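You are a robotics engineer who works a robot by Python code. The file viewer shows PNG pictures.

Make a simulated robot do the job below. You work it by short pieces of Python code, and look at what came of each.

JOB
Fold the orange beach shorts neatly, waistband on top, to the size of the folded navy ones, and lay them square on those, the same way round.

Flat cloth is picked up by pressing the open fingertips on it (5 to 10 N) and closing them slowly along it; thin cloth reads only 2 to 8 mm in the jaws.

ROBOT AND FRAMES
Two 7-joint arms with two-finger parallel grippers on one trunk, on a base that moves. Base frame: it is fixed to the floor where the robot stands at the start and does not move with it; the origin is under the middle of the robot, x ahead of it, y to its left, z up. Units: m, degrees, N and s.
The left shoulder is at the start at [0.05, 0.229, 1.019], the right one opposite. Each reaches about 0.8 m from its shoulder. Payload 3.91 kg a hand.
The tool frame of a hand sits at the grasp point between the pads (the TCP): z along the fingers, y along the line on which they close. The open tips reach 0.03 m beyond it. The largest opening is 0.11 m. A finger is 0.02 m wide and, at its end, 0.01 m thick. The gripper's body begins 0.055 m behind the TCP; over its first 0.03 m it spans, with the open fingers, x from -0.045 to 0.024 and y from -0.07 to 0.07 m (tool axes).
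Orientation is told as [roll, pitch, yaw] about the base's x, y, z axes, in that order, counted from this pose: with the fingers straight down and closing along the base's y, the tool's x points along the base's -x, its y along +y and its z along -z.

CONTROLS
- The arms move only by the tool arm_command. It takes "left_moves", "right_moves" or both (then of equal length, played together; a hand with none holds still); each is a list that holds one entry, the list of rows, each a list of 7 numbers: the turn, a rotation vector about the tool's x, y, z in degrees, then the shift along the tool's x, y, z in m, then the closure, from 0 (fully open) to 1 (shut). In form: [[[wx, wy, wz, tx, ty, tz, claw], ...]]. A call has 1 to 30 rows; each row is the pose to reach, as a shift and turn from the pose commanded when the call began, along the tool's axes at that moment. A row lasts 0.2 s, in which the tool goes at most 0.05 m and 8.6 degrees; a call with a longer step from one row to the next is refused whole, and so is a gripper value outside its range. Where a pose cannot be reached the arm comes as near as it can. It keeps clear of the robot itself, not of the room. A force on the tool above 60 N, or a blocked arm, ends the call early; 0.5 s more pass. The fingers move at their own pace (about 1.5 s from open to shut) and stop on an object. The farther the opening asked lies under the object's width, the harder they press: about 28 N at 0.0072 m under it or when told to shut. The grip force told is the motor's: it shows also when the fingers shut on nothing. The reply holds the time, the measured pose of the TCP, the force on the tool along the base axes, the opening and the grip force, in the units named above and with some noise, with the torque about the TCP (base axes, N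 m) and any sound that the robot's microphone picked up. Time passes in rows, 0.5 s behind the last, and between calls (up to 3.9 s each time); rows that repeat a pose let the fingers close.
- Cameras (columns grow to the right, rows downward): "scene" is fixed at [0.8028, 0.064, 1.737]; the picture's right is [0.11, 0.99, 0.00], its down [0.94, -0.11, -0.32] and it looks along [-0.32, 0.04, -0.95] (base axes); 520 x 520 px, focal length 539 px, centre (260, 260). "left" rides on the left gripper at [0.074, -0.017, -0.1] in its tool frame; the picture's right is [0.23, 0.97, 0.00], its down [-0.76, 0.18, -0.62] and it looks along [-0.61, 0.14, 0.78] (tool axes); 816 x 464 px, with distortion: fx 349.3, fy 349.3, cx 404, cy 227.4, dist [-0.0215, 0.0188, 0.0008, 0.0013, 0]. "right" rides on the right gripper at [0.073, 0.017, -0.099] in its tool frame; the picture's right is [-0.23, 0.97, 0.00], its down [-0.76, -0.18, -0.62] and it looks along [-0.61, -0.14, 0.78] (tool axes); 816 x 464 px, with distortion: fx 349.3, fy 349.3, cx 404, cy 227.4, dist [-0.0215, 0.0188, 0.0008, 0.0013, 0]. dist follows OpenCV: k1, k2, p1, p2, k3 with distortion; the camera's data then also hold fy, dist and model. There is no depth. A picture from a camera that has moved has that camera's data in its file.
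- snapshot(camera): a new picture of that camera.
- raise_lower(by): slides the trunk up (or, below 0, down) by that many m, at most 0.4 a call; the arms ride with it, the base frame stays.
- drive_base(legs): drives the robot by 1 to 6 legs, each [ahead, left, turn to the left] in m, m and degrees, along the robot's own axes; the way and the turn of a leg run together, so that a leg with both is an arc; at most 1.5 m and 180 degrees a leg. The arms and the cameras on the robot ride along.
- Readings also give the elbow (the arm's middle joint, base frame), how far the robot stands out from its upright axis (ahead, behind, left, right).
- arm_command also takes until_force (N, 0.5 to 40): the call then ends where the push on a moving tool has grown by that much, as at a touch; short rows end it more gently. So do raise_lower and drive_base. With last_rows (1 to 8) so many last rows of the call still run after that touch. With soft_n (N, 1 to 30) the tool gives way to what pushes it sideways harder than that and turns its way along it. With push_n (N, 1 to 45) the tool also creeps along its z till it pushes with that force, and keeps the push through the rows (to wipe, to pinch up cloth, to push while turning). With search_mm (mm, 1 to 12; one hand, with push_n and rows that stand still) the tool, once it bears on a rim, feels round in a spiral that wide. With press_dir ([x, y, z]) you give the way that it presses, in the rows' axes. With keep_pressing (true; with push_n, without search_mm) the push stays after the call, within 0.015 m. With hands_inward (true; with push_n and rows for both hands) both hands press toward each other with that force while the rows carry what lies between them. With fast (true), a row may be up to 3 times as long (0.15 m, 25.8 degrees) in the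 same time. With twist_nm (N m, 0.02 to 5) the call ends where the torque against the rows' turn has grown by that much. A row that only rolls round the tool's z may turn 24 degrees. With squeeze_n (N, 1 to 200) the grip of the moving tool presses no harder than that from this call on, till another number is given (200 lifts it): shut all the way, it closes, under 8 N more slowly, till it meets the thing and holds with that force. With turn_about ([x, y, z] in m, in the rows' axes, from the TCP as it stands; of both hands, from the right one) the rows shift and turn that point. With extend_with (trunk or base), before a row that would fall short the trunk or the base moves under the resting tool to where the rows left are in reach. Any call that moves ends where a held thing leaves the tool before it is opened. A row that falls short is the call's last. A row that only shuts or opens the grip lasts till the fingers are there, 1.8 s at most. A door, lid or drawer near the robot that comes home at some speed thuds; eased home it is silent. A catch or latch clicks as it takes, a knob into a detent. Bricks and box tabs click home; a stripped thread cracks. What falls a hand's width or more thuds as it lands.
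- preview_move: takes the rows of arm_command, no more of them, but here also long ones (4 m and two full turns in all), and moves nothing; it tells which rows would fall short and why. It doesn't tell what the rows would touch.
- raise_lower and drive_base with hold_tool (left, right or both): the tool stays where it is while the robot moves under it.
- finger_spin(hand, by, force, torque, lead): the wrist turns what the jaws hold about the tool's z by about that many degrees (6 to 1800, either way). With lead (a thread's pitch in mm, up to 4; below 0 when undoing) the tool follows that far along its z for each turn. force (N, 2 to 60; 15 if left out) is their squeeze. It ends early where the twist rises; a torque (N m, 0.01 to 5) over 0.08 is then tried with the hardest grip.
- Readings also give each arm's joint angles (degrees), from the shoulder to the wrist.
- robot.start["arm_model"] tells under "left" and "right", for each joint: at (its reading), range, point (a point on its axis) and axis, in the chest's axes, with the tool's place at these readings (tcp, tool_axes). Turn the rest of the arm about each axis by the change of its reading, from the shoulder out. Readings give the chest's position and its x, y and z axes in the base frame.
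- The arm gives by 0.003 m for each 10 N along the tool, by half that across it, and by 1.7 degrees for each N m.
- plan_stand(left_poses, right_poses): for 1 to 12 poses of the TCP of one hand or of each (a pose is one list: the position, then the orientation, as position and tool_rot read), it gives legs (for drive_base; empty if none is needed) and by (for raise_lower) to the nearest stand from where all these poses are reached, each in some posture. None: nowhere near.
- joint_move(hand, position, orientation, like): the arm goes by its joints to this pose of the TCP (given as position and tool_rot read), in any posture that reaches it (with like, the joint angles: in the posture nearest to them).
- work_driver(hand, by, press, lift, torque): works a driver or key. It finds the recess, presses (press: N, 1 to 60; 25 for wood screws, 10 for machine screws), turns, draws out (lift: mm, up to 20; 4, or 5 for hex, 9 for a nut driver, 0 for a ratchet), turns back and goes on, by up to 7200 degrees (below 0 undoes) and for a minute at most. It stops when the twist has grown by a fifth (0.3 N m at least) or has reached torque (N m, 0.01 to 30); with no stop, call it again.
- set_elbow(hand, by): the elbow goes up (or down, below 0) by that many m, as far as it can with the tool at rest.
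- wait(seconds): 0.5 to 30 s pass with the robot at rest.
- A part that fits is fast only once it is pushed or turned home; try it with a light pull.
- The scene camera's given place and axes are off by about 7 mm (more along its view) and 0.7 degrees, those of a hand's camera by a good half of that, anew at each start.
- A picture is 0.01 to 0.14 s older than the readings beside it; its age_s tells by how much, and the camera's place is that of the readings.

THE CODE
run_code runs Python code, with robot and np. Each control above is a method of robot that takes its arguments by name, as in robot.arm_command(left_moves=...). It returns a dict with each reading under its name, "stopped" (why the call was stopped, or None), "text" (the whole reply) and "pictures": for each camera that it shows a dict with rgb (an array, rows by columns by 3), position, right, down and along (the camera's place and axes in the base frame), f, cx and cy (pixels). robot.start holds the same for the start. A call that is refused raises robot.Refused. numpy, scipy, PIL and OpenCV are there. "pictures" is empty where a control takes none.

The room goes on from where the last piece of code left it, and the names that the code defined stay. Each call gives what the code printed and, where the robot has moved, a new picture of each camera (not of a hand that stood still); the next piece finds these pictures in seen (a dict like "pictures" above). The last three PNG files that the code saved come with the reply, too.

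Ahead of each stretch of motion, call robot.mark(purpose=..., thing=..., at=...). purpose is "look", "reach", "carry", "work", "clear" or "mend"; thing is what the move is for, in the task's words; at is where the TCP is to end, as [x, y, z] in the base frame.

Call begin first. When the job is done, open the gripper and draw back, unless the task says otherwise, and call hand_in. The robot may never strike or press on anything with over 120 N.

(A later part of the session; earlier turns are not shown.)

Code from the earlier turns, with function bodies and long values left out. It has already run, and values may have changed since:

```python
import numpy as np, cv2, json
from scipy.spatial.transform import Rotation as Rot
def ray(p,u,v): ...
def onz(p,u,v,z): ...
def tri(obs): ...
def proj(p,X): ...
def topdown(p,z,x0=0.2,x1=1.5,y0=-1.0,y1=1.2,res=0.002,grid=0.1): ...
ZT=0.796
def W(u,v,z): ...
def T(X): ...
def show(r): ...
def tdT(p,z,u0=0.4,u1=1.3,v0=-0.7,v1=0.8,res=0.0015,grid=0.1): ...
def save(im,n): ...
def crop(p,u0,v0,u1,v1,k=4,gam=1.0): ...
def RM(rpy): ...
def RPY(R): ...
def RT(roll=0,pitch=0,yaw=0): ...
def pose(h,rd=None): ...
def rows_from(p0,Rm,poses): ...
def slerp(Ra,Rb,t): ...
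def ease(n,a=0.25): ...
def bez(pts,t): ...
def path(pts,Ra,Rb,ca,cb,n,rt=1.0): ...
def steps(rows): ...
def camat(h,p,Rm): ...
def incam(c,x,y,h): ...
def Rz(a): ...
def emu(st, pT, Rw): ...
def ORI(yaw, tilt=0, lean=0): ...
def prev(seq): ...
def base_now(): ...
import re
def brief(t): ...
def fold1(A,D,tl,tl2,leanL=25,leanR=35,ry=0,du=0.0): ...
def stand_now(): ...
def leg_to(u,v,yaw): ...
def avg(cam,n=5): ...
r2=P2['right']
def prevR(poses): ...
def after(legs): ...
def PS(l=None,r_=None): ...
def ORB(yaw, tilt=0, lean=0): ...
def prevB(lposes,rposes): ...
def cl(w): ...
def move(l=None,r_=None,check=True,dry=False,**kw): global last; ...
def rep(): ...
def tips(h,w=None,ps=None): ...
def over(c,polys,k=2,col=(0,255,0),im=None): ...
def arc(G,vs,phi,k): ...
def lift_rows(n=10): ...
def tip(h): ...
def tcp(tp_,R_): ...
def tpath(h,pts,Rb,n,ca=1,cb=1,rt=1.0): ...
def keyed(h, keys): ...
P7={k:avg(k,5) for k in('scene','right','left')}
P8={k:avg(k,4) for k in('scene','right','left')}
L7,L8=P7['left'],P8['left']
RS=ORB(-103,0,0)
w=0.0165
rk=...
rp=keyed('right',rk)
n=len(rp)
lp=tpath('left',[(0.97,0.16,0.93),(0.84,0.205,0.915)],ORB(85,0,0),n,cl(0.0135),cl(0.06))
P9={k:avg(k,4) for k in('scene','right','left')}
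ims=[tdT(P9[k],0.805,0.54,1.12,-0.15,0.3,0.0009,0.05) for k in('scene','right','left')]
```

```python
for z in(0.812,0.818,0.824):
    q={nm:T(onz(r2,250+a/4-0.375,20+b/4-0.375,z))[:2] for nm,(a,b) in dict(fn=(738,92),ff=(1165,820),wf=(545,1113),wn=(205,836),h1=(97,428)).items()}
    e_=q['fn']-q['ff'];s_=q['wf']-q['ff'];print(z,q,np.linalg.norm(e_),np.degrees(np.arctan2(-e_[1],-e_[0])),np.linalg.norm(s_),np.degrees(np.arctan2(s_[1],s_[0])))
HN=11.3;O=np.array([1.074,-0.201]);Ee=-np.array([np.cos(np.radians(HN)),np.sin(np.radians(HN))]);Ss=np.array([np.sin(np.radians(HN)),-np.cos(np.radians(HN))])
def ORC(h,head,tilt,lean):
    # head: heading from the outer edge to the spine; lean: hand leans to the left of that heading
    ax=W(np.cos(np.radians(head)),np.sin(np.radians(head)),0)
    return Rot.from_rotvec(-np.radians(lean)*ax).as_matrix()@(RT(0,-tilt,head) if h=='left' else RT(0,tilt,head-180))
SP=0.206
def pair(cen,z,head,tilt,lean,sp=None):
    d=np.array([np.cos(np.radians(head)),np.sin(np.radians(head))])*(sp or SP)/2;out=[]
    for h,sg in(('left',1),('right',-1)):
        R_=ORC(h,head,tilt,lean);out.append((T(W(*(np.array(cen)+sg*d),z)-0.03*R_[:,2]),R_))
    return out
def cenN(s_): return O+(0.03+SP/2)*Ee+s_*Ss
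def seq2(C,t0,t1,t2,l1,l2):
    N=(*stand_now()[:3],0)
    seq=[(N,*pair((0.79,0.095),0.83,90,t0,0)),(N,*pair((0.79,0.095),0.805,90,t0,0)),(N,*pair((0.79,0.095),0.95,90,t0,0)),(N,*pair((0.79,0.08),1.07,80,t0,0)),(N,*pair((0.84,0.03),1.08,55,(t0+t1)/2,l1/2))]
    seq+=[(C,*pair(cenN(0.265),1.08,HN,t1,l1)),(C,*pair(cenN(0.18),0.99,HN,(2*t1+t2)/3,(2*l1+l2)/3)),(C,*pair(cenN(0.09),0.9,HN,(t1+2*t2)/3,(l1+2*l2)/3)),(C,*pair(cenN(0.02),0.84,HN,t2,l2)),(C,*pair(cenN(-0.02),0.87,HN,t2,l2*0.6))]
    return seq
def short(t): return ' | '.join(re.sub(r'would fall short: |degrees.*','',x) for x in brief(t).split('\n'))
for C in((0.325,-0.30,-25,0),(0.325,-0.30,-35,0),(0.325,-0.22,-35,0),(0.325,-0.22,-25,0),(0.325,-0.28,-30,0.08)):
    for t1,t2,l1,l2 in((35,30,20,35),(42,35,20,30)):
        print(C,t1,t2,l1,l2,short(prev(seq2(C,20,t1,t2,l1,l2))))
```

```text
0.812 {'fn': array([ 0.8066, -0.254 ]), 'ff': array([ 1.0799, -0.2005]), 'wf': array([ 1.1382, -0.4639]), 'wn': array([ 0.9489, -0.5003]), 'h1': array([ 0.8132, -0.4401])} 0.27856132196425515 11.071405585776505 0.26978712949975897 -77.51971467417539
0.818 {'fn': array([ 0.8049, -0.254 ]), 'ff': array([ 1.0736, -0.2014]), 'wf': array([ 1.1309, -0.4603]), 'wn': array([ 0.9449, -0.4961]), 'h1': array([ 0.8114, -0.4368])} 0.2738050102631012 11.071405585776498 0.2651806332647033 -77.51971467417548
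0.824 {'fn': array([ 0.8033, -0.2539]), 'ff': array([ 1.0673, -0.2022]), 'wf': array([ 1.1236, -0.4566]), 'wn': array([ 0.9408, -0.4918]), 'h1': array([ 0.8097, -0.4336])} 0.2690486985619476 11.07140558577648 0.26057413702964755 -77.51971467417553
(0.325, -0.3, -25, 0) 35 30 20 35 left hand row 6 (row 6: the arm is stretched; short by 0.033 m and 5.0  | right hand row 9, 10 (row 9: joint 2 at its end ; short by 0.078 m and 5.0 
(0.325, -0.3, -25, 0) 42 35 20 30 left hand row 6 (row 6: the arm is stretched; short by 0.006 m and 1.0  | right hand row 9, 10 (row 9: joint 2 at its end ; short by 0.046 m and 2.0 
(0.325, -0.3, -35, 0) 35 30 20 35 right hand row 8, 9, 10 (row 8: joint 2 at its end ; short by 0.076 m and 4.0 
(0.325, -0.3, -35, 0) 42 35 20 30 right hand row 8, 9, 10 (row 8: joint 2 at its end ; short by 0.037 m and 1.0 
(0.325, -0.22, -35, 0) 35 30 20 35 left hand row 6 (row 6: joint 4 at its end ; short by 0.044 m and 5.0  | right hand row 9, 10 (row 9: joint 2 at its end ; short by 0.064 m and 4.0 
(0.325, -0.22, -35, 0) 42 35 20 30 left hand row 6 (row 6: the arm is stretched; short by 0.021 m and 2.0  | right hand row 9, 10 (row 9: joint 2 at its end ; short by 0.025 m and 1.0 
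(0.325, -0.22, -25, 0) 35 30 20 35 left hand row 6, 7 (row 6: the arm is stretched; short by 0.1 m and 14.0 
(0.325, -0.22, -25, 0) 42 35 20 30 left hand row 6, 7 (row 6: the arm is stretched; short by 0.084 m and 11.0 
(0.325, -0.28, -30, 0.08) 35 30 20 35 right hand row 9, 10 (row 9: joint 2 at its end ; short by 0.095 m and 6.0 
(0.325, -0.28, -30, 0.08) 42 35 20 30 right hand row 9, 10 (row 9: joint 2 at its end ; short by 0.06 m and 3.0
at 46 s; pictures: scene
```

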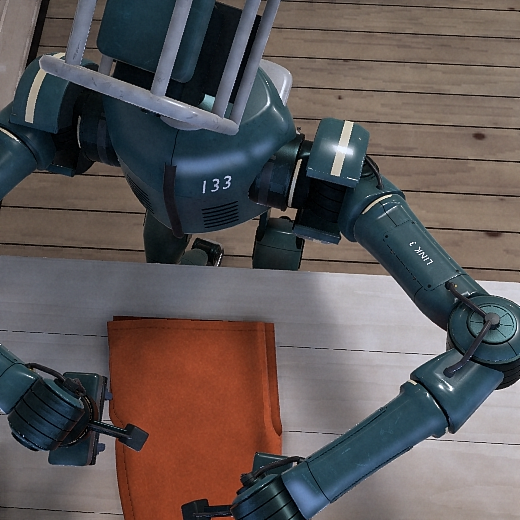

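```python
SP=0.20
def pair(cen,z,head,tilt,lean,sp=None):
    d=np.array([np.cos(np.radians(head)),np.sin(np.radians(head))])*(sp or SP)/2;out=[]
    tilt=np.broadcast_to(tilt,2);lean=np.broadcast_to(lean,2)
    for i,(h,sg) in enumerate((('left',1),('right',-1))):
        R_=ORC(h,head,float(tilt[i]),float(lean[i]));out.append((T(W(*(np.array(cen)+sg*d),z)-0.03*R_[:,2]),R_))
    return out
A_=np.array
res=[]
for C in((0.325,-0.30,-25,0),(0.325,-0.27,-28,0),(0.325,-0.24,-32,0),(0.325,-0.30,-20,0),(0.325,-0.27,-24,0),(0.325,-0.24,-28,0),(0.315,-0.27,-30,0),(0.325,-0.21,-35,0)):
    for t1,t2,l1,l2 in(((38,30),(30,30),(35,10),(35,15)),((40,35),(32,35),(40,10),(35,22)),((35,25),(25,30),(45,10),(35,20))):
        print(C,t1,t2,l1,l2,short(prev(seq2(C,22,A_(t1),A_(t2),A_(l1),A_(l2)))))
```

```text
(0.325, -0.3, -25, 0) (38, 30) (30, 30) (35, 10) (35, 15) right hand row 9, 10 (row 9: joint 2 at its end ; short by 0.025 m and 0.0 
(0.325, -0.3, -25, 0) (40, 35) (32, 35) (40, 10) (35, 22) right hand row 9, 10 (row 9: joint 2 at its end ; short by 0.028 m and 1.0 
(0.325, -0.3, -25, 0) (35, 25) (25, 30) (45, 10) (35, 20) right hand row 9, 10 (row 9: joint 2 at its end ; short by 0.046 m and 2.0 
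(0.325, -0.27, -28, 0) (38, 30) (30, 30) (35, 10) (35, 15) right hand row 9, 10 (row 9: joint 2 at its end ; short by 0.011 m and 0.0 
(0.325, -0.27, -28, 0) (40, 35) (32, 35) (40, 10) (35, 22) right hand row 9, 10 (row 9: joint 2 at its end ; short by 0.015 m and 1.0 
(0.325, -0.27, -28, 0) (35, 25) (25, 30) (45, 10) (35, 20) right hand row 9, 10 (row 9: joint 2 at its end ; short by 0.032 m and 1.0 
(0.325, -0.24, -32, 0) (38, 30) (30, 30) (35, 10) (35, 15) right hand row 9, 10 (row 9: joint 2 at its end ; short by 0.009 m and 0.0 
(0.325, -0.24, -32, 0) (40, 35) (32, 35) (40, 10) (35, 22) right hand row 9, 10 (row 9: joint 2 at its end ; short by 0.01 m and 0.0 
(0.325, -0.24, -32, 0) (35, 25) (25, 30) (45, 10) (35, 20) right hand row 9, 10 (row 9: joint 2 at its end ; short by 0.029 m and 1.0 
(0.325, -0.3, -20, 0) (38, 30) (30, 30) (35, 10) (35, 15) right hand row 10 (row 10: joint 2 at its end ; short by 0.007 m and 1.0 
(0.325, -0.3, -20, 0) (40, 35) (32, 35) (40, 10) (35, 22) right hand row 10 (row 10: joint 2 at its end ; short by 0.009 m and 2.0 
(0.325, -0.3, -20, 0) (35, 25) (25, 30) (45, 10) (35, 20) right hand row 10 (row 10: joint 2 at its end ; short by 0.041 m and 7.0 
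(0.325, -0.27, -24, 0) (38, 30) (30, 30) (35, 10) (35, 15) every row is in reach
(0.325, -0.27, -24, 0) (40, 35) (32, 35) (40, 10) (35, 22) every row is in reach
(0.325, -0.27, -24, 0) (35, 25) (25, 30) (45, 10) (35, 20) right hand row 10 (row 10: joint 2 at its end ; short by 0.025 m and 4.0 
(0.325, -0.24, -28, 0) (38, 30) (30, 30) (35, 10) (35, 15) every row is in reach
(0.325, -0.24, -28, 0) (40, 35) (32, 35) (40, 10) (35, 22) every row is in reach
(0.325, -0.24, -28, 0) (35, 25) (25, 30) (45, 10) (35, 20) right hand row 10 (row 10: joint 2 at its end ; short by 0.013 m and 2.0 
(0.315, -0.27, -30, 0) (38, 30) (30, 30) (35, 10) (35, 15) right hand row 9, 10 (row 9: joint 2 at its end ; short by 0.044 m and 1.0 
(0.315, -0.27, -30, 0) (40, 35) (32, 35) (40, 10) (35, 22) right hand row 9, 10 (row 9: joint 2 at its end ; short by 0.041 m and 2.0 
(0.315, -0.27, -30, 0) (35, 25) (25, 30) (45, 10) (35, 20) right hand row 6, 9, 10 (row 6: the arm is stretched; short by 0.005 m and 1.0 
(0.325, -0.21, -35, 0) (38, 30) (30, 30) (35, 10) (35, 15) right hand row 10 (row 10: joint 2 at its end ; short by 0.042 m and 5.0 
(0.325, -0.21, -35, 0) (40, 35) (32, 35) (40, 10) (35, 22) right hand row 10 (row 10: joint 2 at its end ; short by 0.037 m and 7.0 
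(0.325, -0.21, -35, 0) (35, 25) (25, 30) (45, 10) (35, 20) right hand row 6, 9, 10 (row 6: the arm is stretched; short by 0.019 m and 2.0
at 46 s; pictures: scene
```

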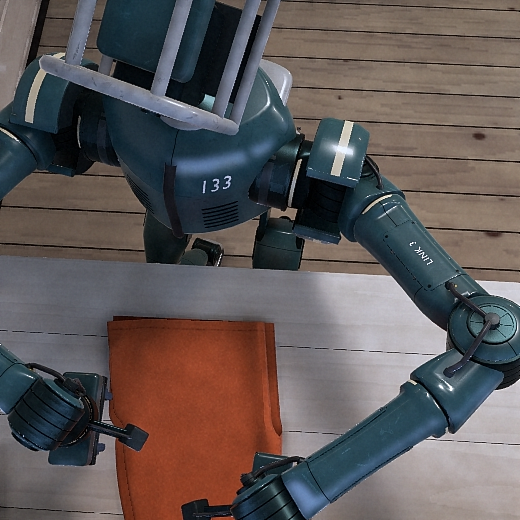

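```python
for du in(0,0.01,0.02,0.03,0.04):
    print(du,PS([((1.03+du,0.02,0.825),ORI(40))],[((0.82+du,-0.38,0.825),ORI(-60))]),PS([((1.02+du,-0.05,0.825),ORI(40))],[((0.81+du,-0.45,0.825),ORI(-60))]))
```

```text
0 legs: None
by: None legs: None
by: None
0.01 legs: None
by: None legs: None
by: None
0.02 legs: None
by: None legs: None
by: None
0.03 legs: None
by: None legs: None
by: None
0.04 legs: None
by: None legs: None
by: None
at 46 s; pictures: scene
```

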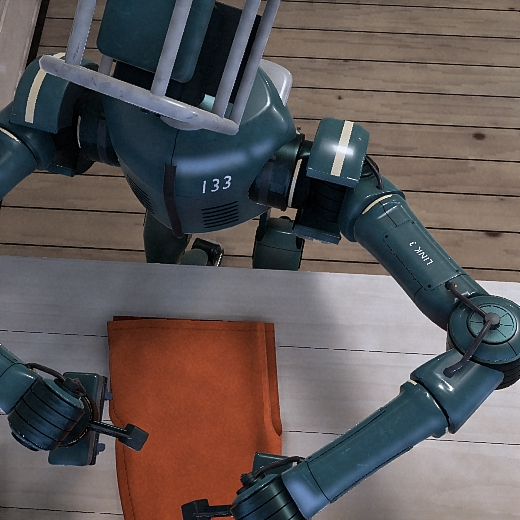

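```python
for vv in(0.1,0.0,-0.1):
  for du in(-0.08,-0.06,-0.04,-0.025,-0.01):
    print(vv,du,PS([((1.03+du,vv,0.825),ORI(40))],[((0.82+du,vv-0.40,0.825),ORI(-60))]),PS([((0.92+du/2,vv,0.825),ORI(40))],[((0.92+du/2,vv-0.45,0.825),ORI(-60))]))
```

```text
0.1 -0.08 (array([  0.307,   0.081, -12.654]), 0.0) (array([ 0.33 , -0.155,  2.346]), 0.0)
0.1 -0.06 (array([  0.314,  -0.228, -12.654]), 0.0) (array([ 0.33 , -0.155,  2.346]), 0.0)
0.1 -0.04 (array([  0.274,  -0.065, -27.654]), 0.0) (array([ 0.33 , -0.155,  2.346]), 0.0)
0.1 -0.025 legs: None
by: None (array([ 0.33 , -0.155,  2.346]), 0.0)
0.1 -0.01 legs: None
by: None (array([ 0.33 , -0.155,  2.346]), 0.0)
0.0 -0.08 (array([  0.314,  -0.228, -12.654]), 0.0) (array([ 0.33 , -0.155,  2.346]), 0.0)
0.0 -0.06 (array([  0.314,  -0.228, -12.654]), 0.0) (array([ 0.33 , -0.155,  2.346]), 0.0)
0.0 -0.04 (array([  0.314,  -0.228, -12.654]), 0.0) (array([ 0.33 , -0.155,  2.346]), 0.0)
0.0 -0.025 legs: None
by: None (array([ 0.33 , -0.155,  2.346]), 0.0)
0.0 -0.01 legs: None
by: None (array([ 0.33 , -0.155,  2.346]), 0.0)
-0.1 -0.08 (array([  0.314,  -0.228, -12.654]), 0.0) (array([ 0.33 , -0.155,  2.346]), 0.0)
-0.1 -0.06 (array([  0.314,  -0.228, -12.654]), 0.0) (array([ 0.33 , -0.155,  2.346]), 0.0)
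-0.1 -0.04 legs: None
by: None (array([ 0.33 , -0.155,  2.346]), 0.0)
-0.1 -0.025 legs: None
by: None (array([ 0.33 , -0.155,  2.346]), 0.0)
-0.1 -0.01 legs: None
by: None (array([ 0.33 , -0.155,  2.346]), 0.0)
at 46 s; pictures: scene
```

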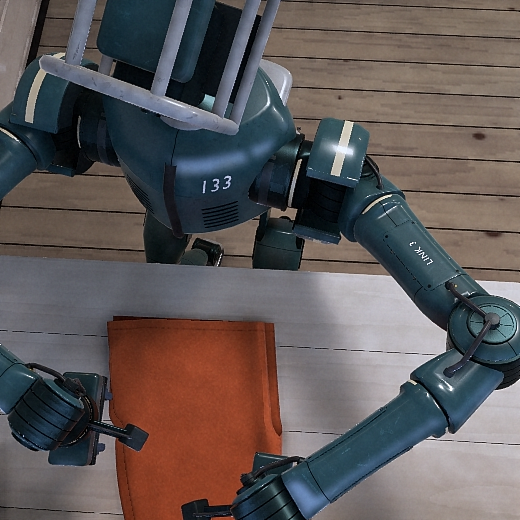

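```python
RL2=ORC('left',90,25,0);RR2=ORC('right',90,20,0);c=cl(0.06)
n=8
lp=tpath('left',[(0.79,0.19,0.885),(0.785,0.196,0.823)],RL2,n,c,c,0.85)
rp=tpath('right',[(0.782,-0.012,0.885),(0.782,-0.002,0.819)],RR2,n,c,c,0.85)
robot.mark(purpose='reach',thing='orange beach shorts',at=list(lp[-1][0]))
move(lp,rp);print(tip('left'),tip('right'))
```

```text
[(np.float64(0.0181), np.float64(4.57)), (np.float64(0.0152), np.float64(3.59))] every row is in reach
t 47.9 stopped None
left [0.7852 0.183  0.8501] [  0.3 -25.1  90.1] F [-0.3792  0.443  -0.4   ] Tq [-0.0328 -0.0461 -0.03  ] w 0.0595 g 0.1 [116.7, 27.3, -124.9, 99.1, -75.2, 90.5, -15.9]
right [ 0.7822 -0.0126  0.8473] [ -0.2  20.2 -89.9] F [ 0.2124  0.543  -0.1   ] Tq [-0.074   0.0179  0.01  ] w 0.06 g 0.0 [85.7, 18.8, -82.6, 82.9, -81.9, 79.9, -39.7]
   left joints allow a turn about the tool's z of: [150.0, -190.0]
   right joints allow a turn about the tool's z of: [240.0, -130.0]
   stops so far: 1
[0.785  0.1957 0.8229] [ 0.782  -0.0023  0.8191]
at 48 s; pictures: scene, right, left
```

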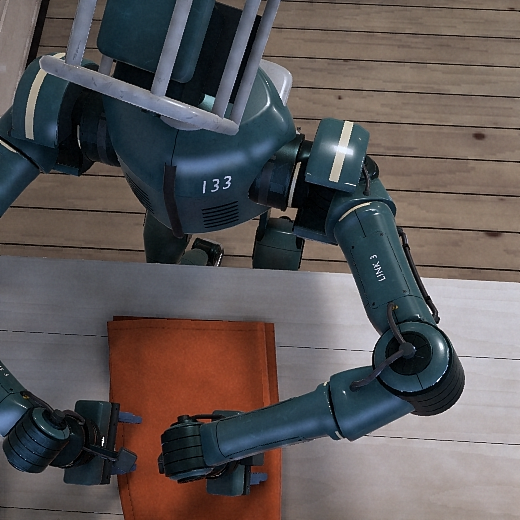

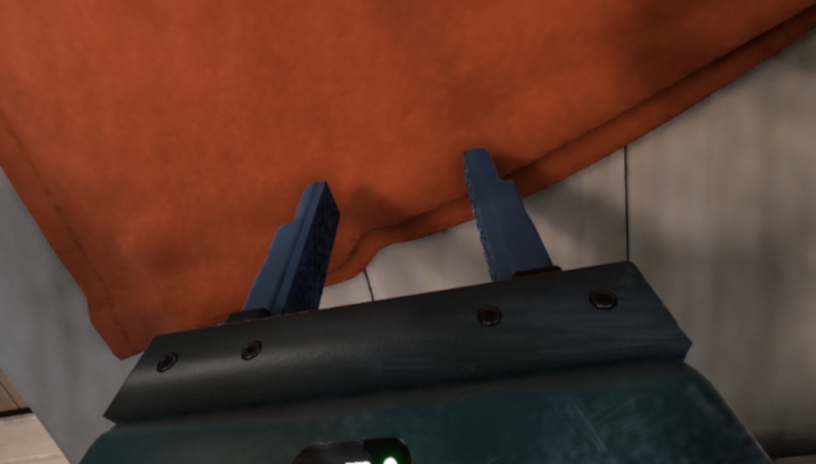

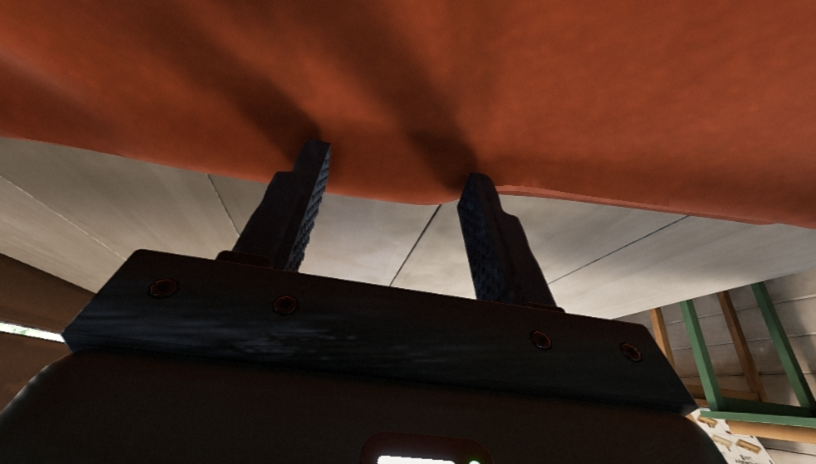

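```python
ws=[0.06]*8+[0.055,0.05,0.045,0.04,0.035,0.03,0.025,0.02,0.015,0.0,0.0]
rows=[[0,0,0,0,0,0,cl(w)] for w in ws]
robot.mark(purpose='work',thing='orange beach shorts',at=list(W(0.785,0.187,0.841)))
last=robot.arm_command(left_moves=[rows],right_moves=[rows],push_n=8);rep();print(tip('left'),tip('right'))
CMD={h:pose(h) for h in('left','right')}
```

```text
t 56.8 stopped None
left [0.7848 0.1899 0.8372] [ -0.1 -24.9  89.9] F [-0.5234 -1.1027 10.2   ] Tq [ 0.0429 -0.0739 -0.01  ] w 0.0079 g 26.1 [115.4, 28.4, -125.5, 100.2, -77.3, 89.1, -15.5]
right [ 0.783  -0.0053  0.8332] [  0.3  20.5 -89.8] F [1.608  1.2862 8.    ] Tq [ 0.0561 -0.0919 -0.01  ] w 0.0076 g 12.8 [84.3, 17.9, -83.3, 82.5, -83.3, 78.1, -39.6]
   left joints allow a turn about the tool's z of: [150.0, -190.0]
   right joints allow a turn about the tool's z of: [210.0, -130.0]
   stops so far: 1
[0.7849 0.2026 0.81  ] [0.7832 0.0052 0.8051]
at 57 s; pictures: scene, right, left
```

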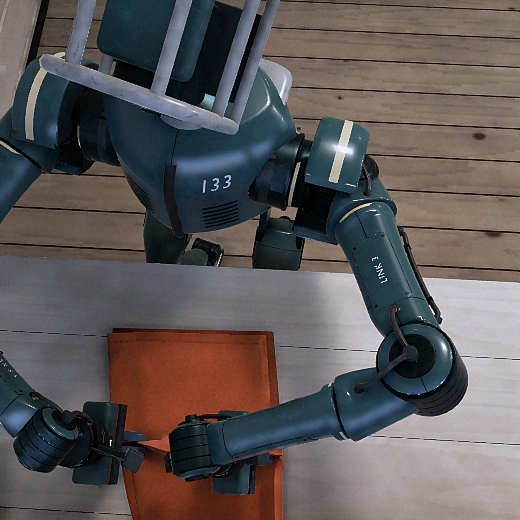

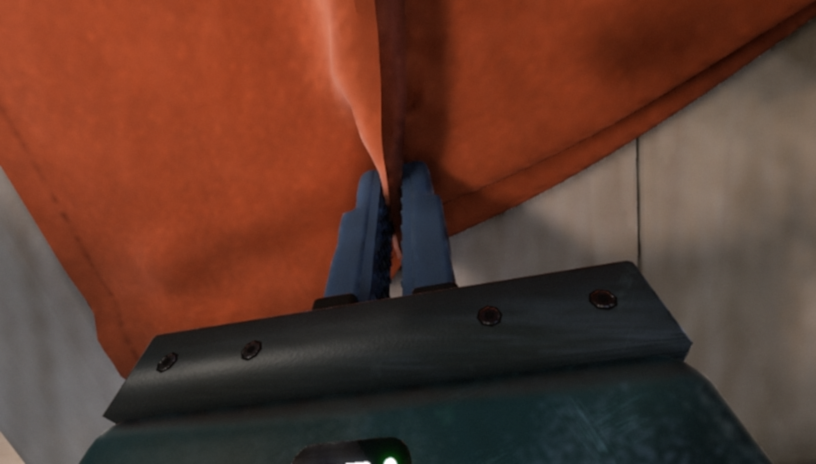

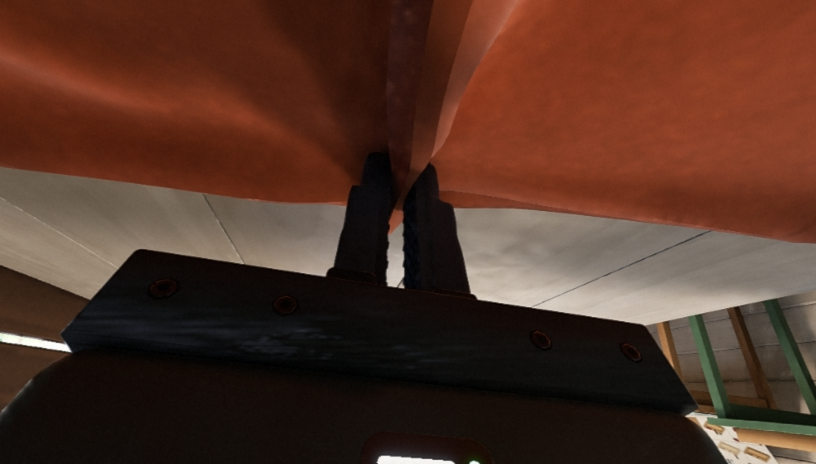

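```python
a,b=tip('left'),tip('right');SP=float(np.linalg.norm((a-b)[:2]));CEN0=(a+b)[:2]/2;print(SP,CEN0)
def cenN(s_): return O+(0.027+SP/2)*Ee+s_*Ss
N=(*stand_now()[:3],0)
def seq3(C1,C2,t1,t2,l1,l2,s0=0.275):
    seq=[(N,*pair(CEN0,0.95,90,(25,20),0)),(N,*pair(CEN0,1.06,82,(26,21),0)),(N,*pair(CEN0+[0.06,-0.02],1.085,55,(t1+A_((25,20)))/2,l1/2))]
    seq+=[(C1,*pair(cenN(s0),1.085,HN,t1,l1)),(C1,*pair(cenN(0.2),1.0,HN,(2*t1+t2)/3,l1)),(C1,*pair(cenN(0.14),0.945,HN,(t1+t2)/2,(l1+l2)/2))]
    seq+=[(C2,*pair(cenN(0.14),0.945,HN,(t1+t2)/2,(l1+l2)/2)),(C2,*pair(cenN(0.02),0.84,HN,t2,l2)),(C2,*pair(cenN(-0.03),0.85,HN,t2,l2*0.6))]
    return seq
for C1,C2 in(((0.29,-0.32,-23,0),(0.295,-0.15,-22,0)),((0.29,-0.35,-23,0),(0.295,-0.17,-22,0)),((0.282,-0.32,-30,0),(0.295,-0.15,-22,0))):
    for t1,t2,l1,l2 in(((38,30),(30,28),(30,10),(35,35)),((42,35),(32,30),(30,10),(35,35)),((40,32),(32,30),(38,15),(38,35))):
        print(C1,t1,t2,l1,l2,short(prev(seq3(C1,C2,A_(t1),A_(t2),A_(l1),A_(l2)))))
```

```text
0.19736049041066256 [0.784  0.1039]
(0.29, -0.32, -23, 0) (38, 30) (30, 28) (30, 10) (35, 35) left hand row 4, 5 (row 4: the arm is stretched; short by 0.036 m and 5.0 
(0.29, -0.32, -23, 0) (42, 35) (32, 30) (30, 10) (35, 35) left hand row 4 (row 4: the arm is stretched; short by 0.025 m and 3.0 
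(0.29, -0.32, -23, 0) (40, 32) (32, 30) (38, 15) (38, 35) left hand row 4 (row 4: the arm is stretched; short by 0.006 m and 1.0 
(0.29, -0.35, -23, 0) (38, 30) (30, 28) (30, 10) (35, 35) left hand row 4 (row 4: the arm is stretched; short by 0.017 m and 3.0  | right hand row 6 (row 6: joint 2 at its end ; short by 0.02 m and 3.0 
(0.29, -0.35, -23, 0) (42, 35) (32, 30) (30, 10) (35, 35) left hand row 4 (row 4: the arm is stretched; short by 0.004 m and 1.0 
(0.29, -0.35, -23, 0) (40, 32) (32, 30) (38, 15) (38, 35) right hand row 6 (row 6: joint 2 at its end ; short by 0.016 m and 2.0 
(0.282, -0.32, -30, 0) (38, 30) (30, 28) (30, 10) (35, 35) left hand row 4 (row 4: the arm is stretched; short by 0.007 m and 1.0  | right hand row 4, 5, 6, 7 (row 4: the arm would meet the robot's body; short by 0.032 m and 4.0 
(0.282, -0.32, -30, 0) (42, 35) (32, 30) (30, 10) (35, 35) right hand row 4, 6 (row 4: joint 2 at its end ; short by 0.009 m and 1.0 
(0.282, -0.32, -30, 0) (40, 32) (32, 30) (38, 15) (38, 35) right hand row 4, 5, 6, 7 (row 4: the arm would meet the robot's body; short by 0.02 m and 3.0
at 57 s; pictures: scene
```

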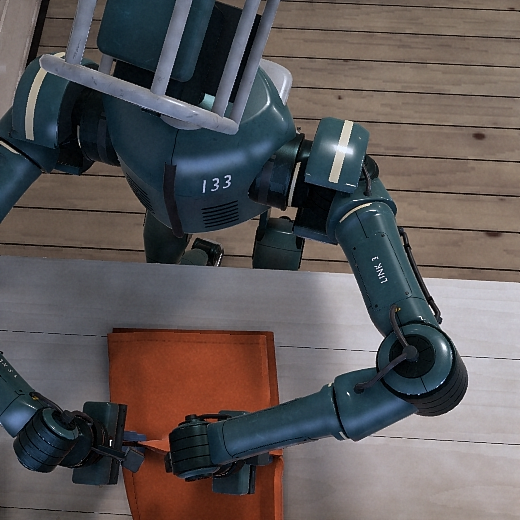

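```python
def seq4(dz,C1,C2,t1,t2,l1,l2,s0=0.28):
    N2=(*N[:3],dz);C1=(*C1,dz);C2=(*C2,dz)
    seq=[(N2,*pair(CEN0,1.0,90,(25,20),0)),(N2,*pair(CEN0,1.06,82,(26,21),0)),(N2,*pair(CEN0+[0.06,-0.02],1.085,55,(t1+A_((25,20)))/2,l1/2))]
    seq+=[(C1,*pair(cenN(s0),1.085,HN,t1,l1)),(C1,*pair(cenN(0.2),1.0,HN,(2*t1+t2)/3,l1)),(C1,*pair(cenN(0.14),0.945,HN,(t1+t2)/2,(l1*2+l2)/3))]
    seq+=[(C2,*pair(cenN(0.14),0.945,HN,(t1+t2)/2,(l1*2+l2)/3)),(C2,*pair(cenN(0.02),0.84,HN,t2,l2)),(C2,*pair(cenN(-0.03),0.85,HN,t2,l2*0.6))]
    return seq
for dz in(0.10,0.15):
  for C1,C2 in(((0.29,-0.32,-23),(0.295,-0.15,-22)),((0.29,-0.34,-23),(0.295,-0.17,-22)),((0.288,-0.31,-26),(0.295,-0.15,-22))):
    for t1,t2,l1,l2 in(((38,30),(30,28),(30,5),(35,35)),((42,33),(32,30),(30,5),(35,35)),((38,30),(32,30),(38,5),(38,35))):
        print(dz,C1,t1,t2,l1,l2,short(prev(seq4(dz,C1,C2,A_(t1),A_(t2),A_(l1),A_(l2)))))
```

```text
0.1 (0.29, -0.32, -23) (38, 30) (30, 28) (30, 5) (35, 35) every row is in reach
0.1 (0.29, -0.32, -23) (42, 33) (32, 30) (30, 5) (35, 35) every row is in reach
0.1 (0.29, -0.32, -23) (38, 30) (32, 30) (38, 5) (38, 35) every row is in reach
0.1 (0.29, -0.34, -23) (38, 30) (30, 28) (30, 5) (35, 35) every row is in reach
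0.1 (0.29, -0.34, -23) (42, 33) (32, 30) (30, 5) (35, 35) every row is in reach
0.1 (0.29, -0.34, -23) (38, 30) (32, 30) (38, 5) (38, 35) every row is in reach
0.1 (0.288, -0.31, -26) (38, 30) (30, 28) (30, 5) (35, 35) every row is in reach
0.1 (0.288, -0.31, -26) (42, 33) (32, 30) (30, 5) (35, 35) every row is in reach
0.1 (0.288, -0.31, -26) (38, 30) (32, 30) (38, 5) (38, 35) every row is in reach
0.15 (0.29, -0.32, -23) (38, 30) (30, 28) (30, 5) (35, 35) every row is in reach
0.15 (0.29, -0.32, -23) (42, 33) (32, 30) (30, 5) (35, 35) every row is in reach
0.15 (0.29, -0.32, -23) (38, 30) (32, 30) (38, 5) (38, 35) every row is in reach
0.15 (0.29, -0.34, -23) (38, 30) (30, 28) (30, 5) (35, 35) every row is in reach
0.15 (0.29, -0.34, -23) (42, 33) (32, 30) (30, 5) (35, 35) every row is in reach
0.15 (0.29, -0.34, -23) (38, 30) (32, 30) (38, 5) (38, 35) every row is in reach
0.15 (0.288, -0.31, -26) (38, 30) (30, 28) (30, 5) (35, 35) every row is in reach
0.15 (0.288, -0.31, -26) (42, 33) (32, 30) (30, 5) (35, 35) every row is in reach
0.15 (0.288, -0.31, -26) (38, 30) (32, 30) (38, 5) (38, 35) every row is in reach
at 57 s; pictures: scene
```

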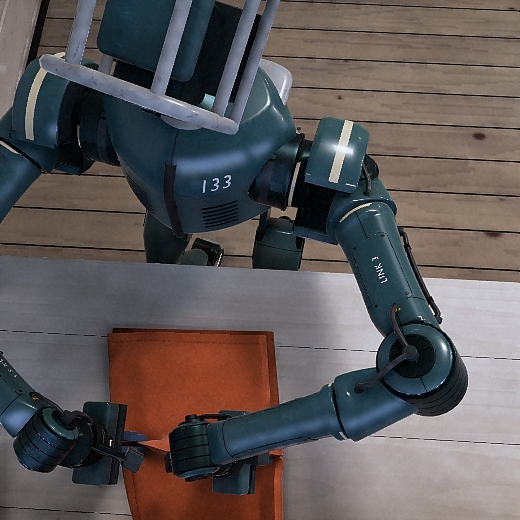

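```python
save(crop(P8['right'],0,0,340,464,2,0.6),'a.png')
Rr8=P8['right'];print(T(Rr8['position']))
for nm,(a,b) in dict(pelvis=(108,175),bracket=(118,295),thigh=(200,205),edge=(230,243)).items():
    print(nm,[T(onz(Rr8,a,b,z)) for z in(0.6,0.7,0.8)])
```

```text
[0.6559 0.1015 0.9868]
pelvis [array([0.215 , 0.0666, 0.6   ]), array([0.329 , 0.0756, 0.7   ]), array([0.443 , 0.0846, 0.8   ])]
bracket [array([ 0.0151, -0.0959,  0.6   ]), array([ 0.1808, -0.0449,  0.7   ]), array([0.3464, 0.0062, 0.8   ])]
thigh [array([ 0.2853, -0.02  ,  0.6   ]), array([0.3811, 0.0114, 0.7   ]), array([0.4769, 0.0428, 0.8   ])]
edge [array([ 0.2728, -0.0904,  0.6   ]), array([ 0.3718, -0.0408,  0.7   ]), array([0.4709, 0.0088, 0.8   ])]
at 57 s; pictures: a.png
```

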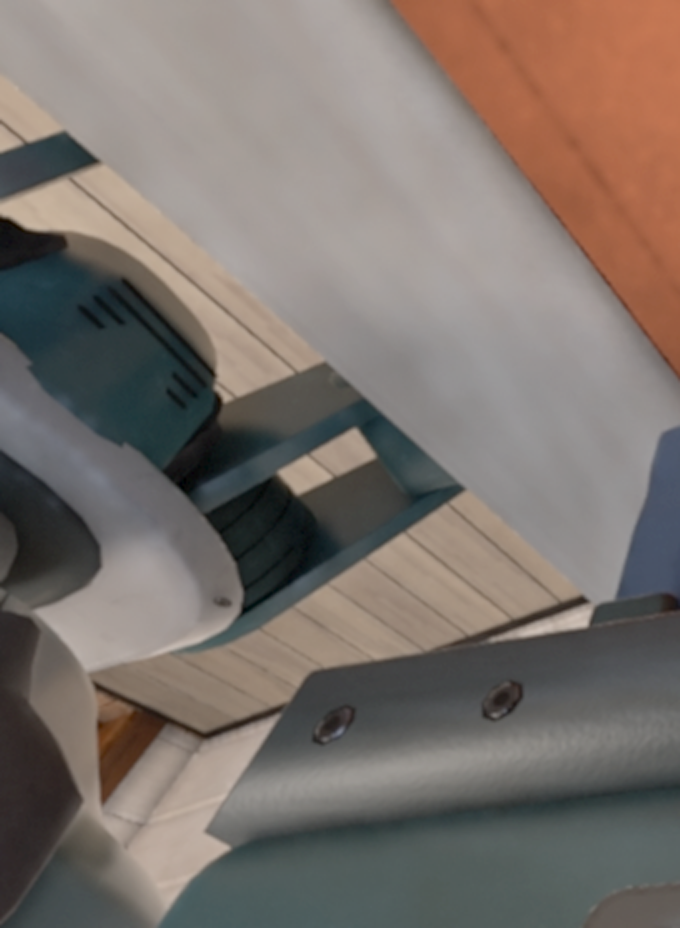

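```python
robot.mark(purpose='work',thing='orange beach shorts',at=list(CMD['left'][0]+[0,0,0.115]))
last=robot.raise_lower(by=0.115);rep();print(tip('left'),tip('right'),stand_now())
CMD={h:pose(h) for h in('left','right')}
```

```text
t 58.8 stopped None
left [0.7852 0.1906 0.9473] [  0.3 -24.8  89.8] F [-0.4567 -1.4971 -1.2   ] Tq [-0.0903 -0.066  -0.03  ] w 0.0073 g 24.4 [115.2, 28.4, -126.0, 100.2, -77.3, 88.6, -15.6]
right [ 0.7826 -0.0054  0.9417] [ -0.2  20.2 -89.9] F [-0.7279  1.9053 -1.    ] Tq [ 0.0381 -0.1051 -0.04  ] w 0.0073 g 12.0 [84.1, 17.8, -83.9, 82.5, -83.3, 77.9, -39.6]
   stops so far: 1
[0.7851 0.2032 0.9201] [0.7824 0.005  0.9135] [  0.3067   0.0814 -12.6536   1.1333]
at 59 s; pictures: scene, right, left
```

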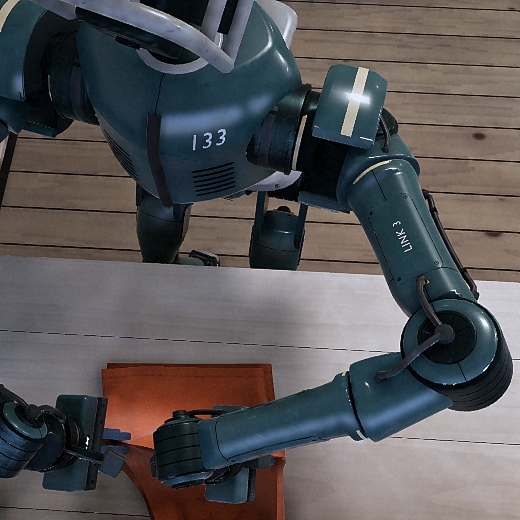

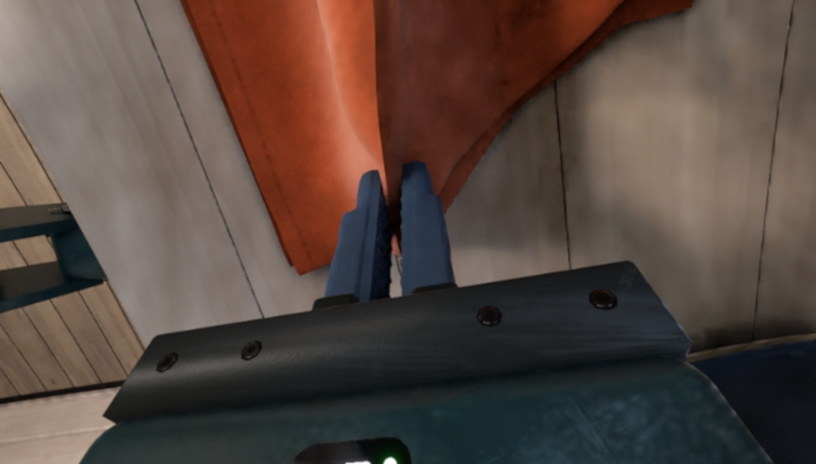

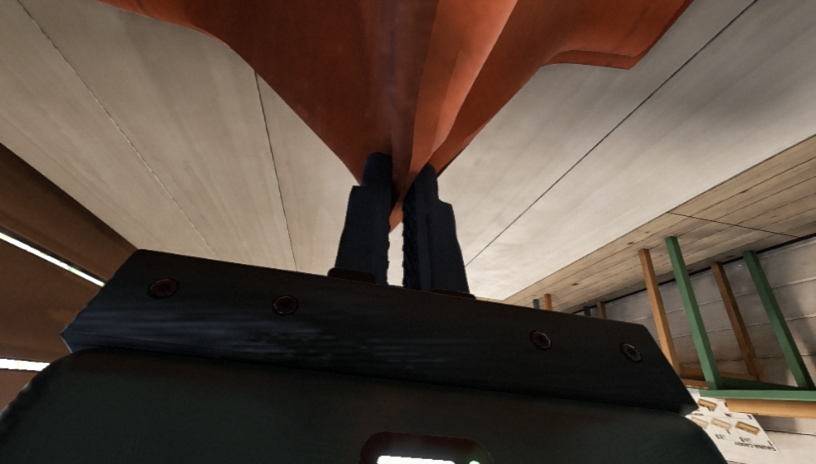

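```python
def pairP(cen,z,head,tilt,lean,w=0.0,sp=None,dzl=0.005):
    (a,Ra),(b,Rb)=pair(cen,z,head,tilt,lean,sp)
    return (W(*a)+[0,0,dzl],Ra,cl(w)),(W(*b),Rb,cl(w))
C1=(0.29,-0.325,-23.0)
N=stand_now()
def to_now(C,c):
    return N[:2]+Rz(N[2]-C[2])[:2,:2]@(np.array(c)-np.array(C[:2]))
cT=to_now(C1,cenN(0.275));hT=HN+N[2]-C1[2];print(cT,hT)
a,b=tip('left'),tip('right');c0=(a+b)[:2]/2;SP=float(np.linalg.norm((a-b)[:2]))-0.001;print(c0,SP)
n=20;lp=[];rp=[]
sm=lambda x:(lambda y:y*y*(3-2*y))(np.clip(x,0,1))
T1=A_((38.,30.));L1=A_((30.,5.))
for i in range(1,n+1):
    t=i/n;zz=b[2]+(1.092-b[2])*sm(t/0.48);k=sm((t-0.25)/0.75)
    x,y=pairP(c0+(cT-c0)*k,zz,89.3+(hT-89.3)*k,A_((25.,20.))+(T1-A_((25.,20.)))*k,L1*k);lp.append(x);rp.append(y)
robot.mark(purpose='carry',thing='orange beach shorts',at=list(lp[-1][0]))
move(lp,rp);print(tip('left'),tip('right'),T(last['right_elbow']))
```

```text
[1.0403 0.0422] 21.64639640224067
[0.7838 0.1041] 0.19723002852583793
[(np.float64(0.0346), np.float64(7.19)), (np.float64(0.0277), np.float64(6.8))] every row is in reach
t 63.5 stopped None
left [1.1095 0.0834 1.1188] [-36.  -32.7  42.8] F [-0.754  -0.9389 -1.3   ] Tq [0.0196 0.0642 0.07  ] w 0.0067 g 21.6 [103.6, 4.5, -105.3, 20.6, -88.1, 53.2, -115.6]
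right [0.9335 0.0023 1.1196] [   5.9   29.8 -155.6] F [ 0.0971  0.625  -1.6   ] Tq [-0.0475 -0.079   0.    ] w 0.007 g 11.7 [105.0, -1.7, -85.6, 49.2, -94.8, 75.6, 17.2]
   left joints allow a turn about the tool's z of: [50.0, -280.0]
   right joints allow a turn about the tool's z of: [150.0, -190.0]
   stops so far: 1
[1.1311 0.0794 1.0984] [0.9483 0.0056 1.0937] [ 0.6021 -0.1901  1.2151]
at 64 s; pictures: scene, right, left
```

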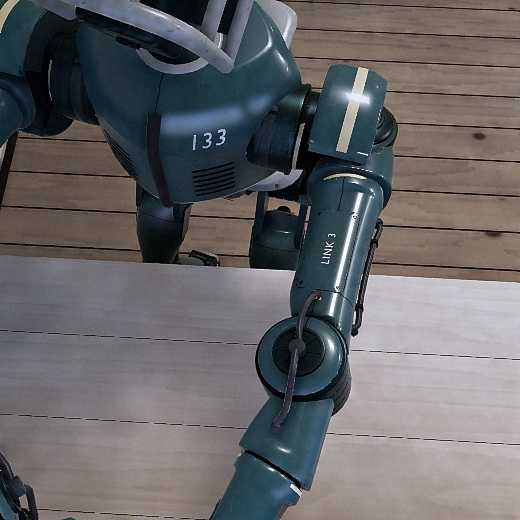

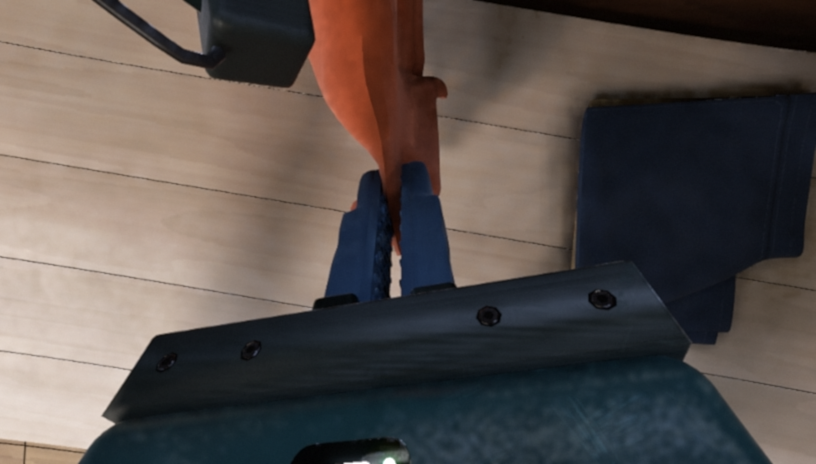

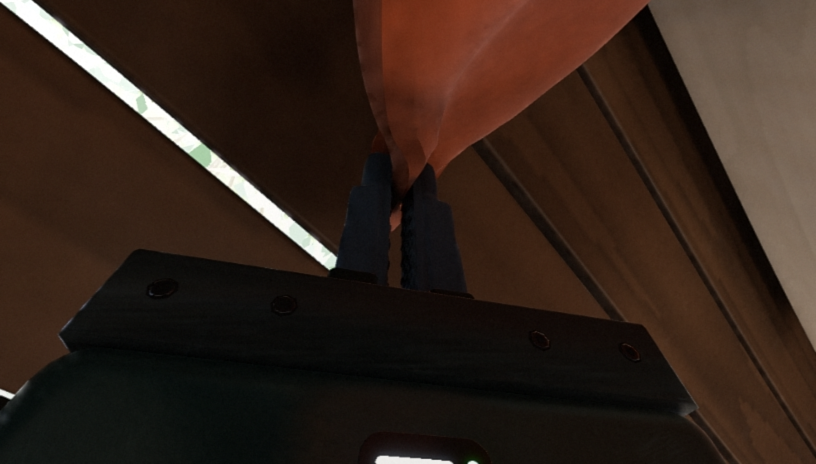

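```python
P10={k:avg(k,4) for k in('right','left')}
R10=P10['right']
save(crop(R10,280,0,480,270,4,0.7),'a.png');save(crop(R10,540,70,816,370,4,0.5),'b.png')
```

```text
at 65 s; pictures: a.png, b.png
```

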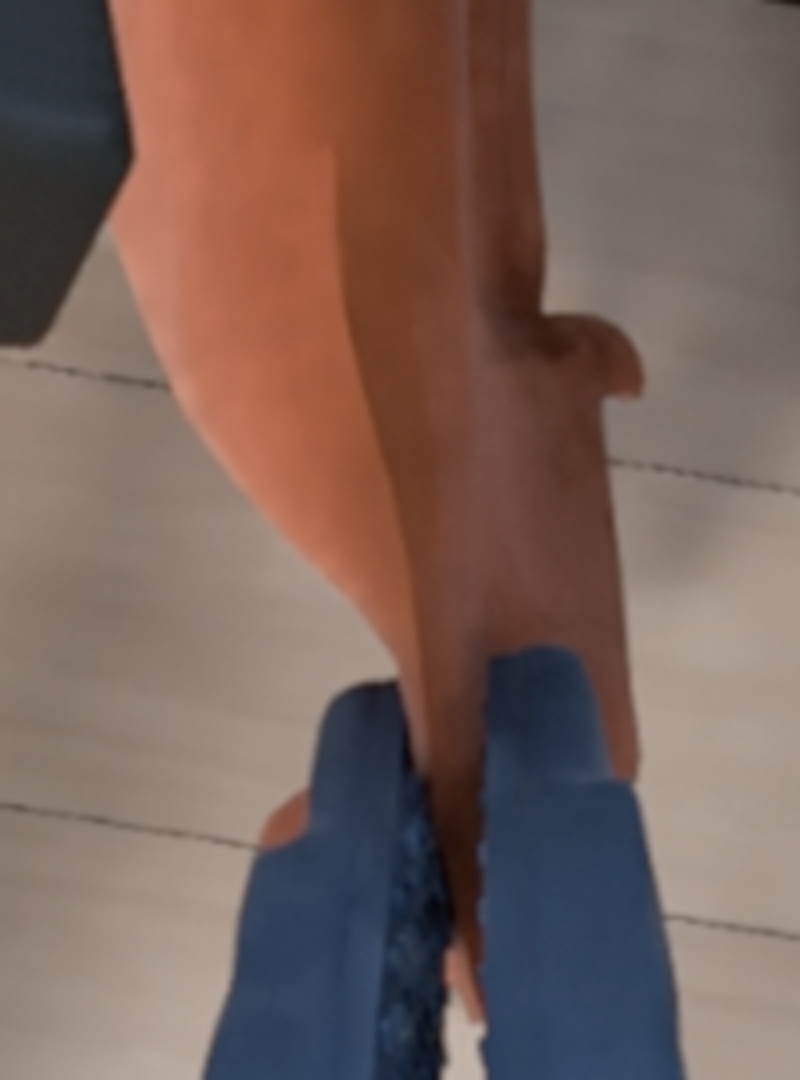

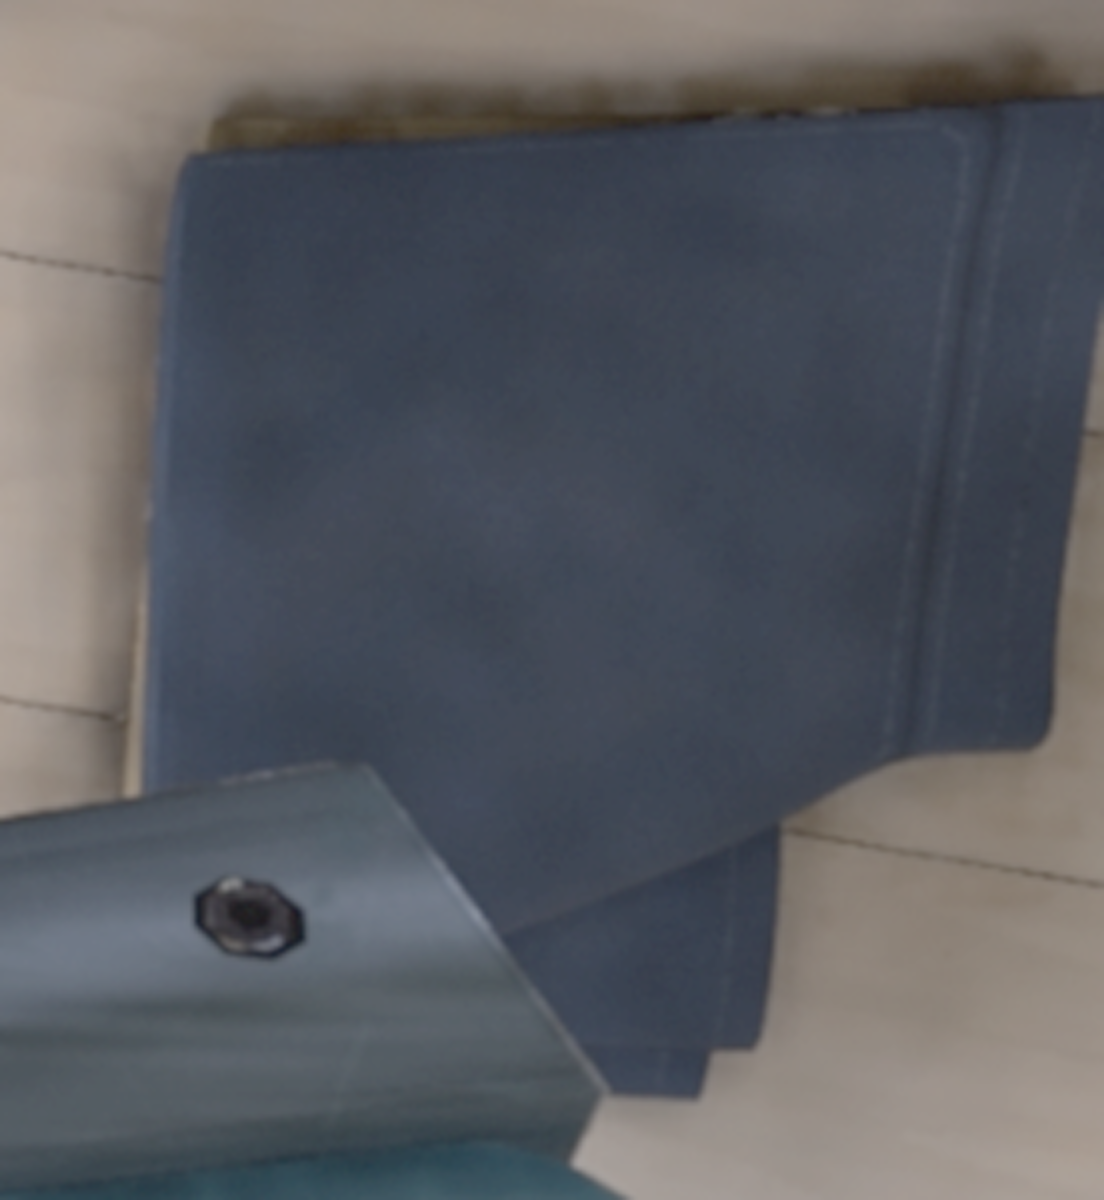

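```python
def fix(c,h):
    d=dict(c);k={'right':(0.0033,-0.0037),'left':(0.0018,0.0011)}[h]
    d['position']=np.array(c['position'])+k[0]*np.array(c['right'])+k[1]*np.array(c['down']);return d
f2=lambda a,b:(250+a/4-0.375,20+b/4-0.375);f10=lambda a,b:(540+a/4-0.375,70+b/4-0.375)
for nm,p2,p10 in(('ff',(1165,822),(186,155)),('wn',(205,836),(1050,745)),('wseam_n',(290,775),(910,757)),('wseam_f',(630,1075),(1000,104)),('h1',(97,428),(700,1099)),('h2',(115,510),(755,1049))):
    X,e=tri([(fix(r2,'right'),*f2(*p2)),(fix(R10,'right'),*f10(*p10))]);X2,e2=tri([(r2,*f2(*p2)),(R10,*f10(*p10))]);print(nm,T(X),e,T(X2),e2)
for c_ in(fix(R10,'right'),R10):
    print('planks',[T(onz(c_,a,b,ZT))[:2] for a,b in((445,117),(575,137),(460,230),(565,247),(10,257),(300,303),(745,279),(810,290))],'far edge',T(onz(c_,600,23,ZT)),T(onz(c_,800,50,ZT)))
c_=fix(r2,'right');print('planks r2',[T(onz(c_,a,b,ZT))[:2] for a,b in((495,108),(685,29),(290,194),(120,150),(380,3))])
```

```text
ff [ 1.0711 -0.1929  0.8121] [0.0061, 0.0061] [ 1.0695 -0.194   0.813 ] [0.0103, 0.0103]
wn [ 0.9441 -0.4912  0.81  ] [0.0041, 0.0041] [ 0.9412 -0.4903  0.8138] [0.0078, 0.0078]
wseam_n [ 0.9329 -0.4506  0.8118] [0.0033, 0.0033] [ 0.9302 -0.4502  0.8151] [0.0071, 0.0071]
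wseam_f [ 1.1213 -0.4125  0.8118] [0.0041, 0.0041] [ 1.1189 -0.4135  0.8135] [0.0078, 0.0078]
h1 [ 0.8109 -0.4348  0.8022] [0.0052, 0.0052] [ 0.8091 -0.4342  0.8059] [0.0093, 0.0093]
h2 [ 0.8319 -0.4435  0.8058] [0.0055, 0.0055] [ 0.8299 -0.4427  0.8097] [0.0095, 0.0095]
planks [array([ 1.0313, -0.0271]), array([ 1.0359, -0.1893]), array([ 0.8962, -0.0734]), array([ 0.8991, -0.2106]), array([0.7503, 0.515 ]), array([0.7595, 0.118 ]), array([ 0.9004, -0.4447]), array([ 0.9015, -0.5244])] far edge [ 1.1687 -0.1857  0.796 ] [ 1.1743 -0.4149  0.796 ]
planks [array([ 1.0272, -0.0245]), array([ 1.0318, -0.187 ]), array([ 0.892 , -0.0709]), array([ 0.8949, -0.2083]), array([0.7459, 0.5183]), array([0.755 , 0.1208]), array([ 0.8962, -0.4428]), array([ 0.8973, -0.5225])] far edge [ 1.1648 -0.1834  0.796 ] [ 1.1704 -0.4129  0.796 ]
planks r2 [array([ 0.8973, -0.2125]), array([ 0.8955, -0.0294]), array([ 0.9006, -0.4832]), array([ 0.7656, -0.6234]), array([ 0.7587, -0.2829])]
at 65 s; pictures: none, as the robot has not moved
```

```python
O=np.array([1.074,-0.199])
for z in(0.84,0.86): 
    X=T(onz(fix(R10,'right'),425,80,z));hd=np.radians(21.65);print(z,X,'offset to the right of the fold line',(X[:2]-tip('right')[:2])@np.array([np.sin(hd),-np.cos(hd)]))
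lg=leg_to(0.29,-0.32,-23.0);print(lg)
robot.mark(purpose='carry',thing='orange beach shorts',at=list(W(1.08,-0.46,1.119)))
last=robot.drive_base(legs=[lg]);rep();print(stand_now(),tip('left'),tip('right'),T(last['right_elbow']))
CMD={h:pose(h) for h in('left','right')}
def NV(X): d=np.array(X)[:2]-O;return np.array([d@Ee,d@Ss,X[2]])
print('navy frame (e,s,z)',NV(tip('left')),NV(tip('right')))
```

```text
0.84 [1.0585 0.0047 0.84  ] offset to the right of the fold line 0.041558778021250686
0.86 [1.0532 0.0043 0.86  ] offset to the right of the fold line 0.03993001647584022
[0.10719767692758181, -0.3877188492041916, -10.346396402240671]
t 69.0 stopped None
left [ 1.075  -0.4683  1.1186] [-36.1 -32.7  32.1] F [-0.9193 -0.5612 -1.7   ] Tq [0.0065 0.0214 0.07  ] w 0.0066 g 21.9 [103.7, 4.7, -105.4, 21.1, -88.2, 53.1, -115.1]
right [ 0.8873 -0.5149  1.1194] [   5.9   29.8 -166.3] F [ 0.6235  0.5111 -1.7   ] Tq [-0.046  -0.0281  0.01  ] w 0.007 g 10.7 [105.0, -1.6, -85.6, 49.3, -94.8, 75.5, 17.1]
   stops so far: 1
[  0.2863  -0.3194 -23.4592   1.1329] [ 1.0955 -0.4763  1.0982] [ 0.9024 -0.5144  1.0935] [ 0.5266 -0.6423  1.215 ]
navy frame (e,s,z) [0.0332 0.2761 1.0982] [0.23   0.2757 1.0935]
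at 69 s; pictures: scene, right, left
```

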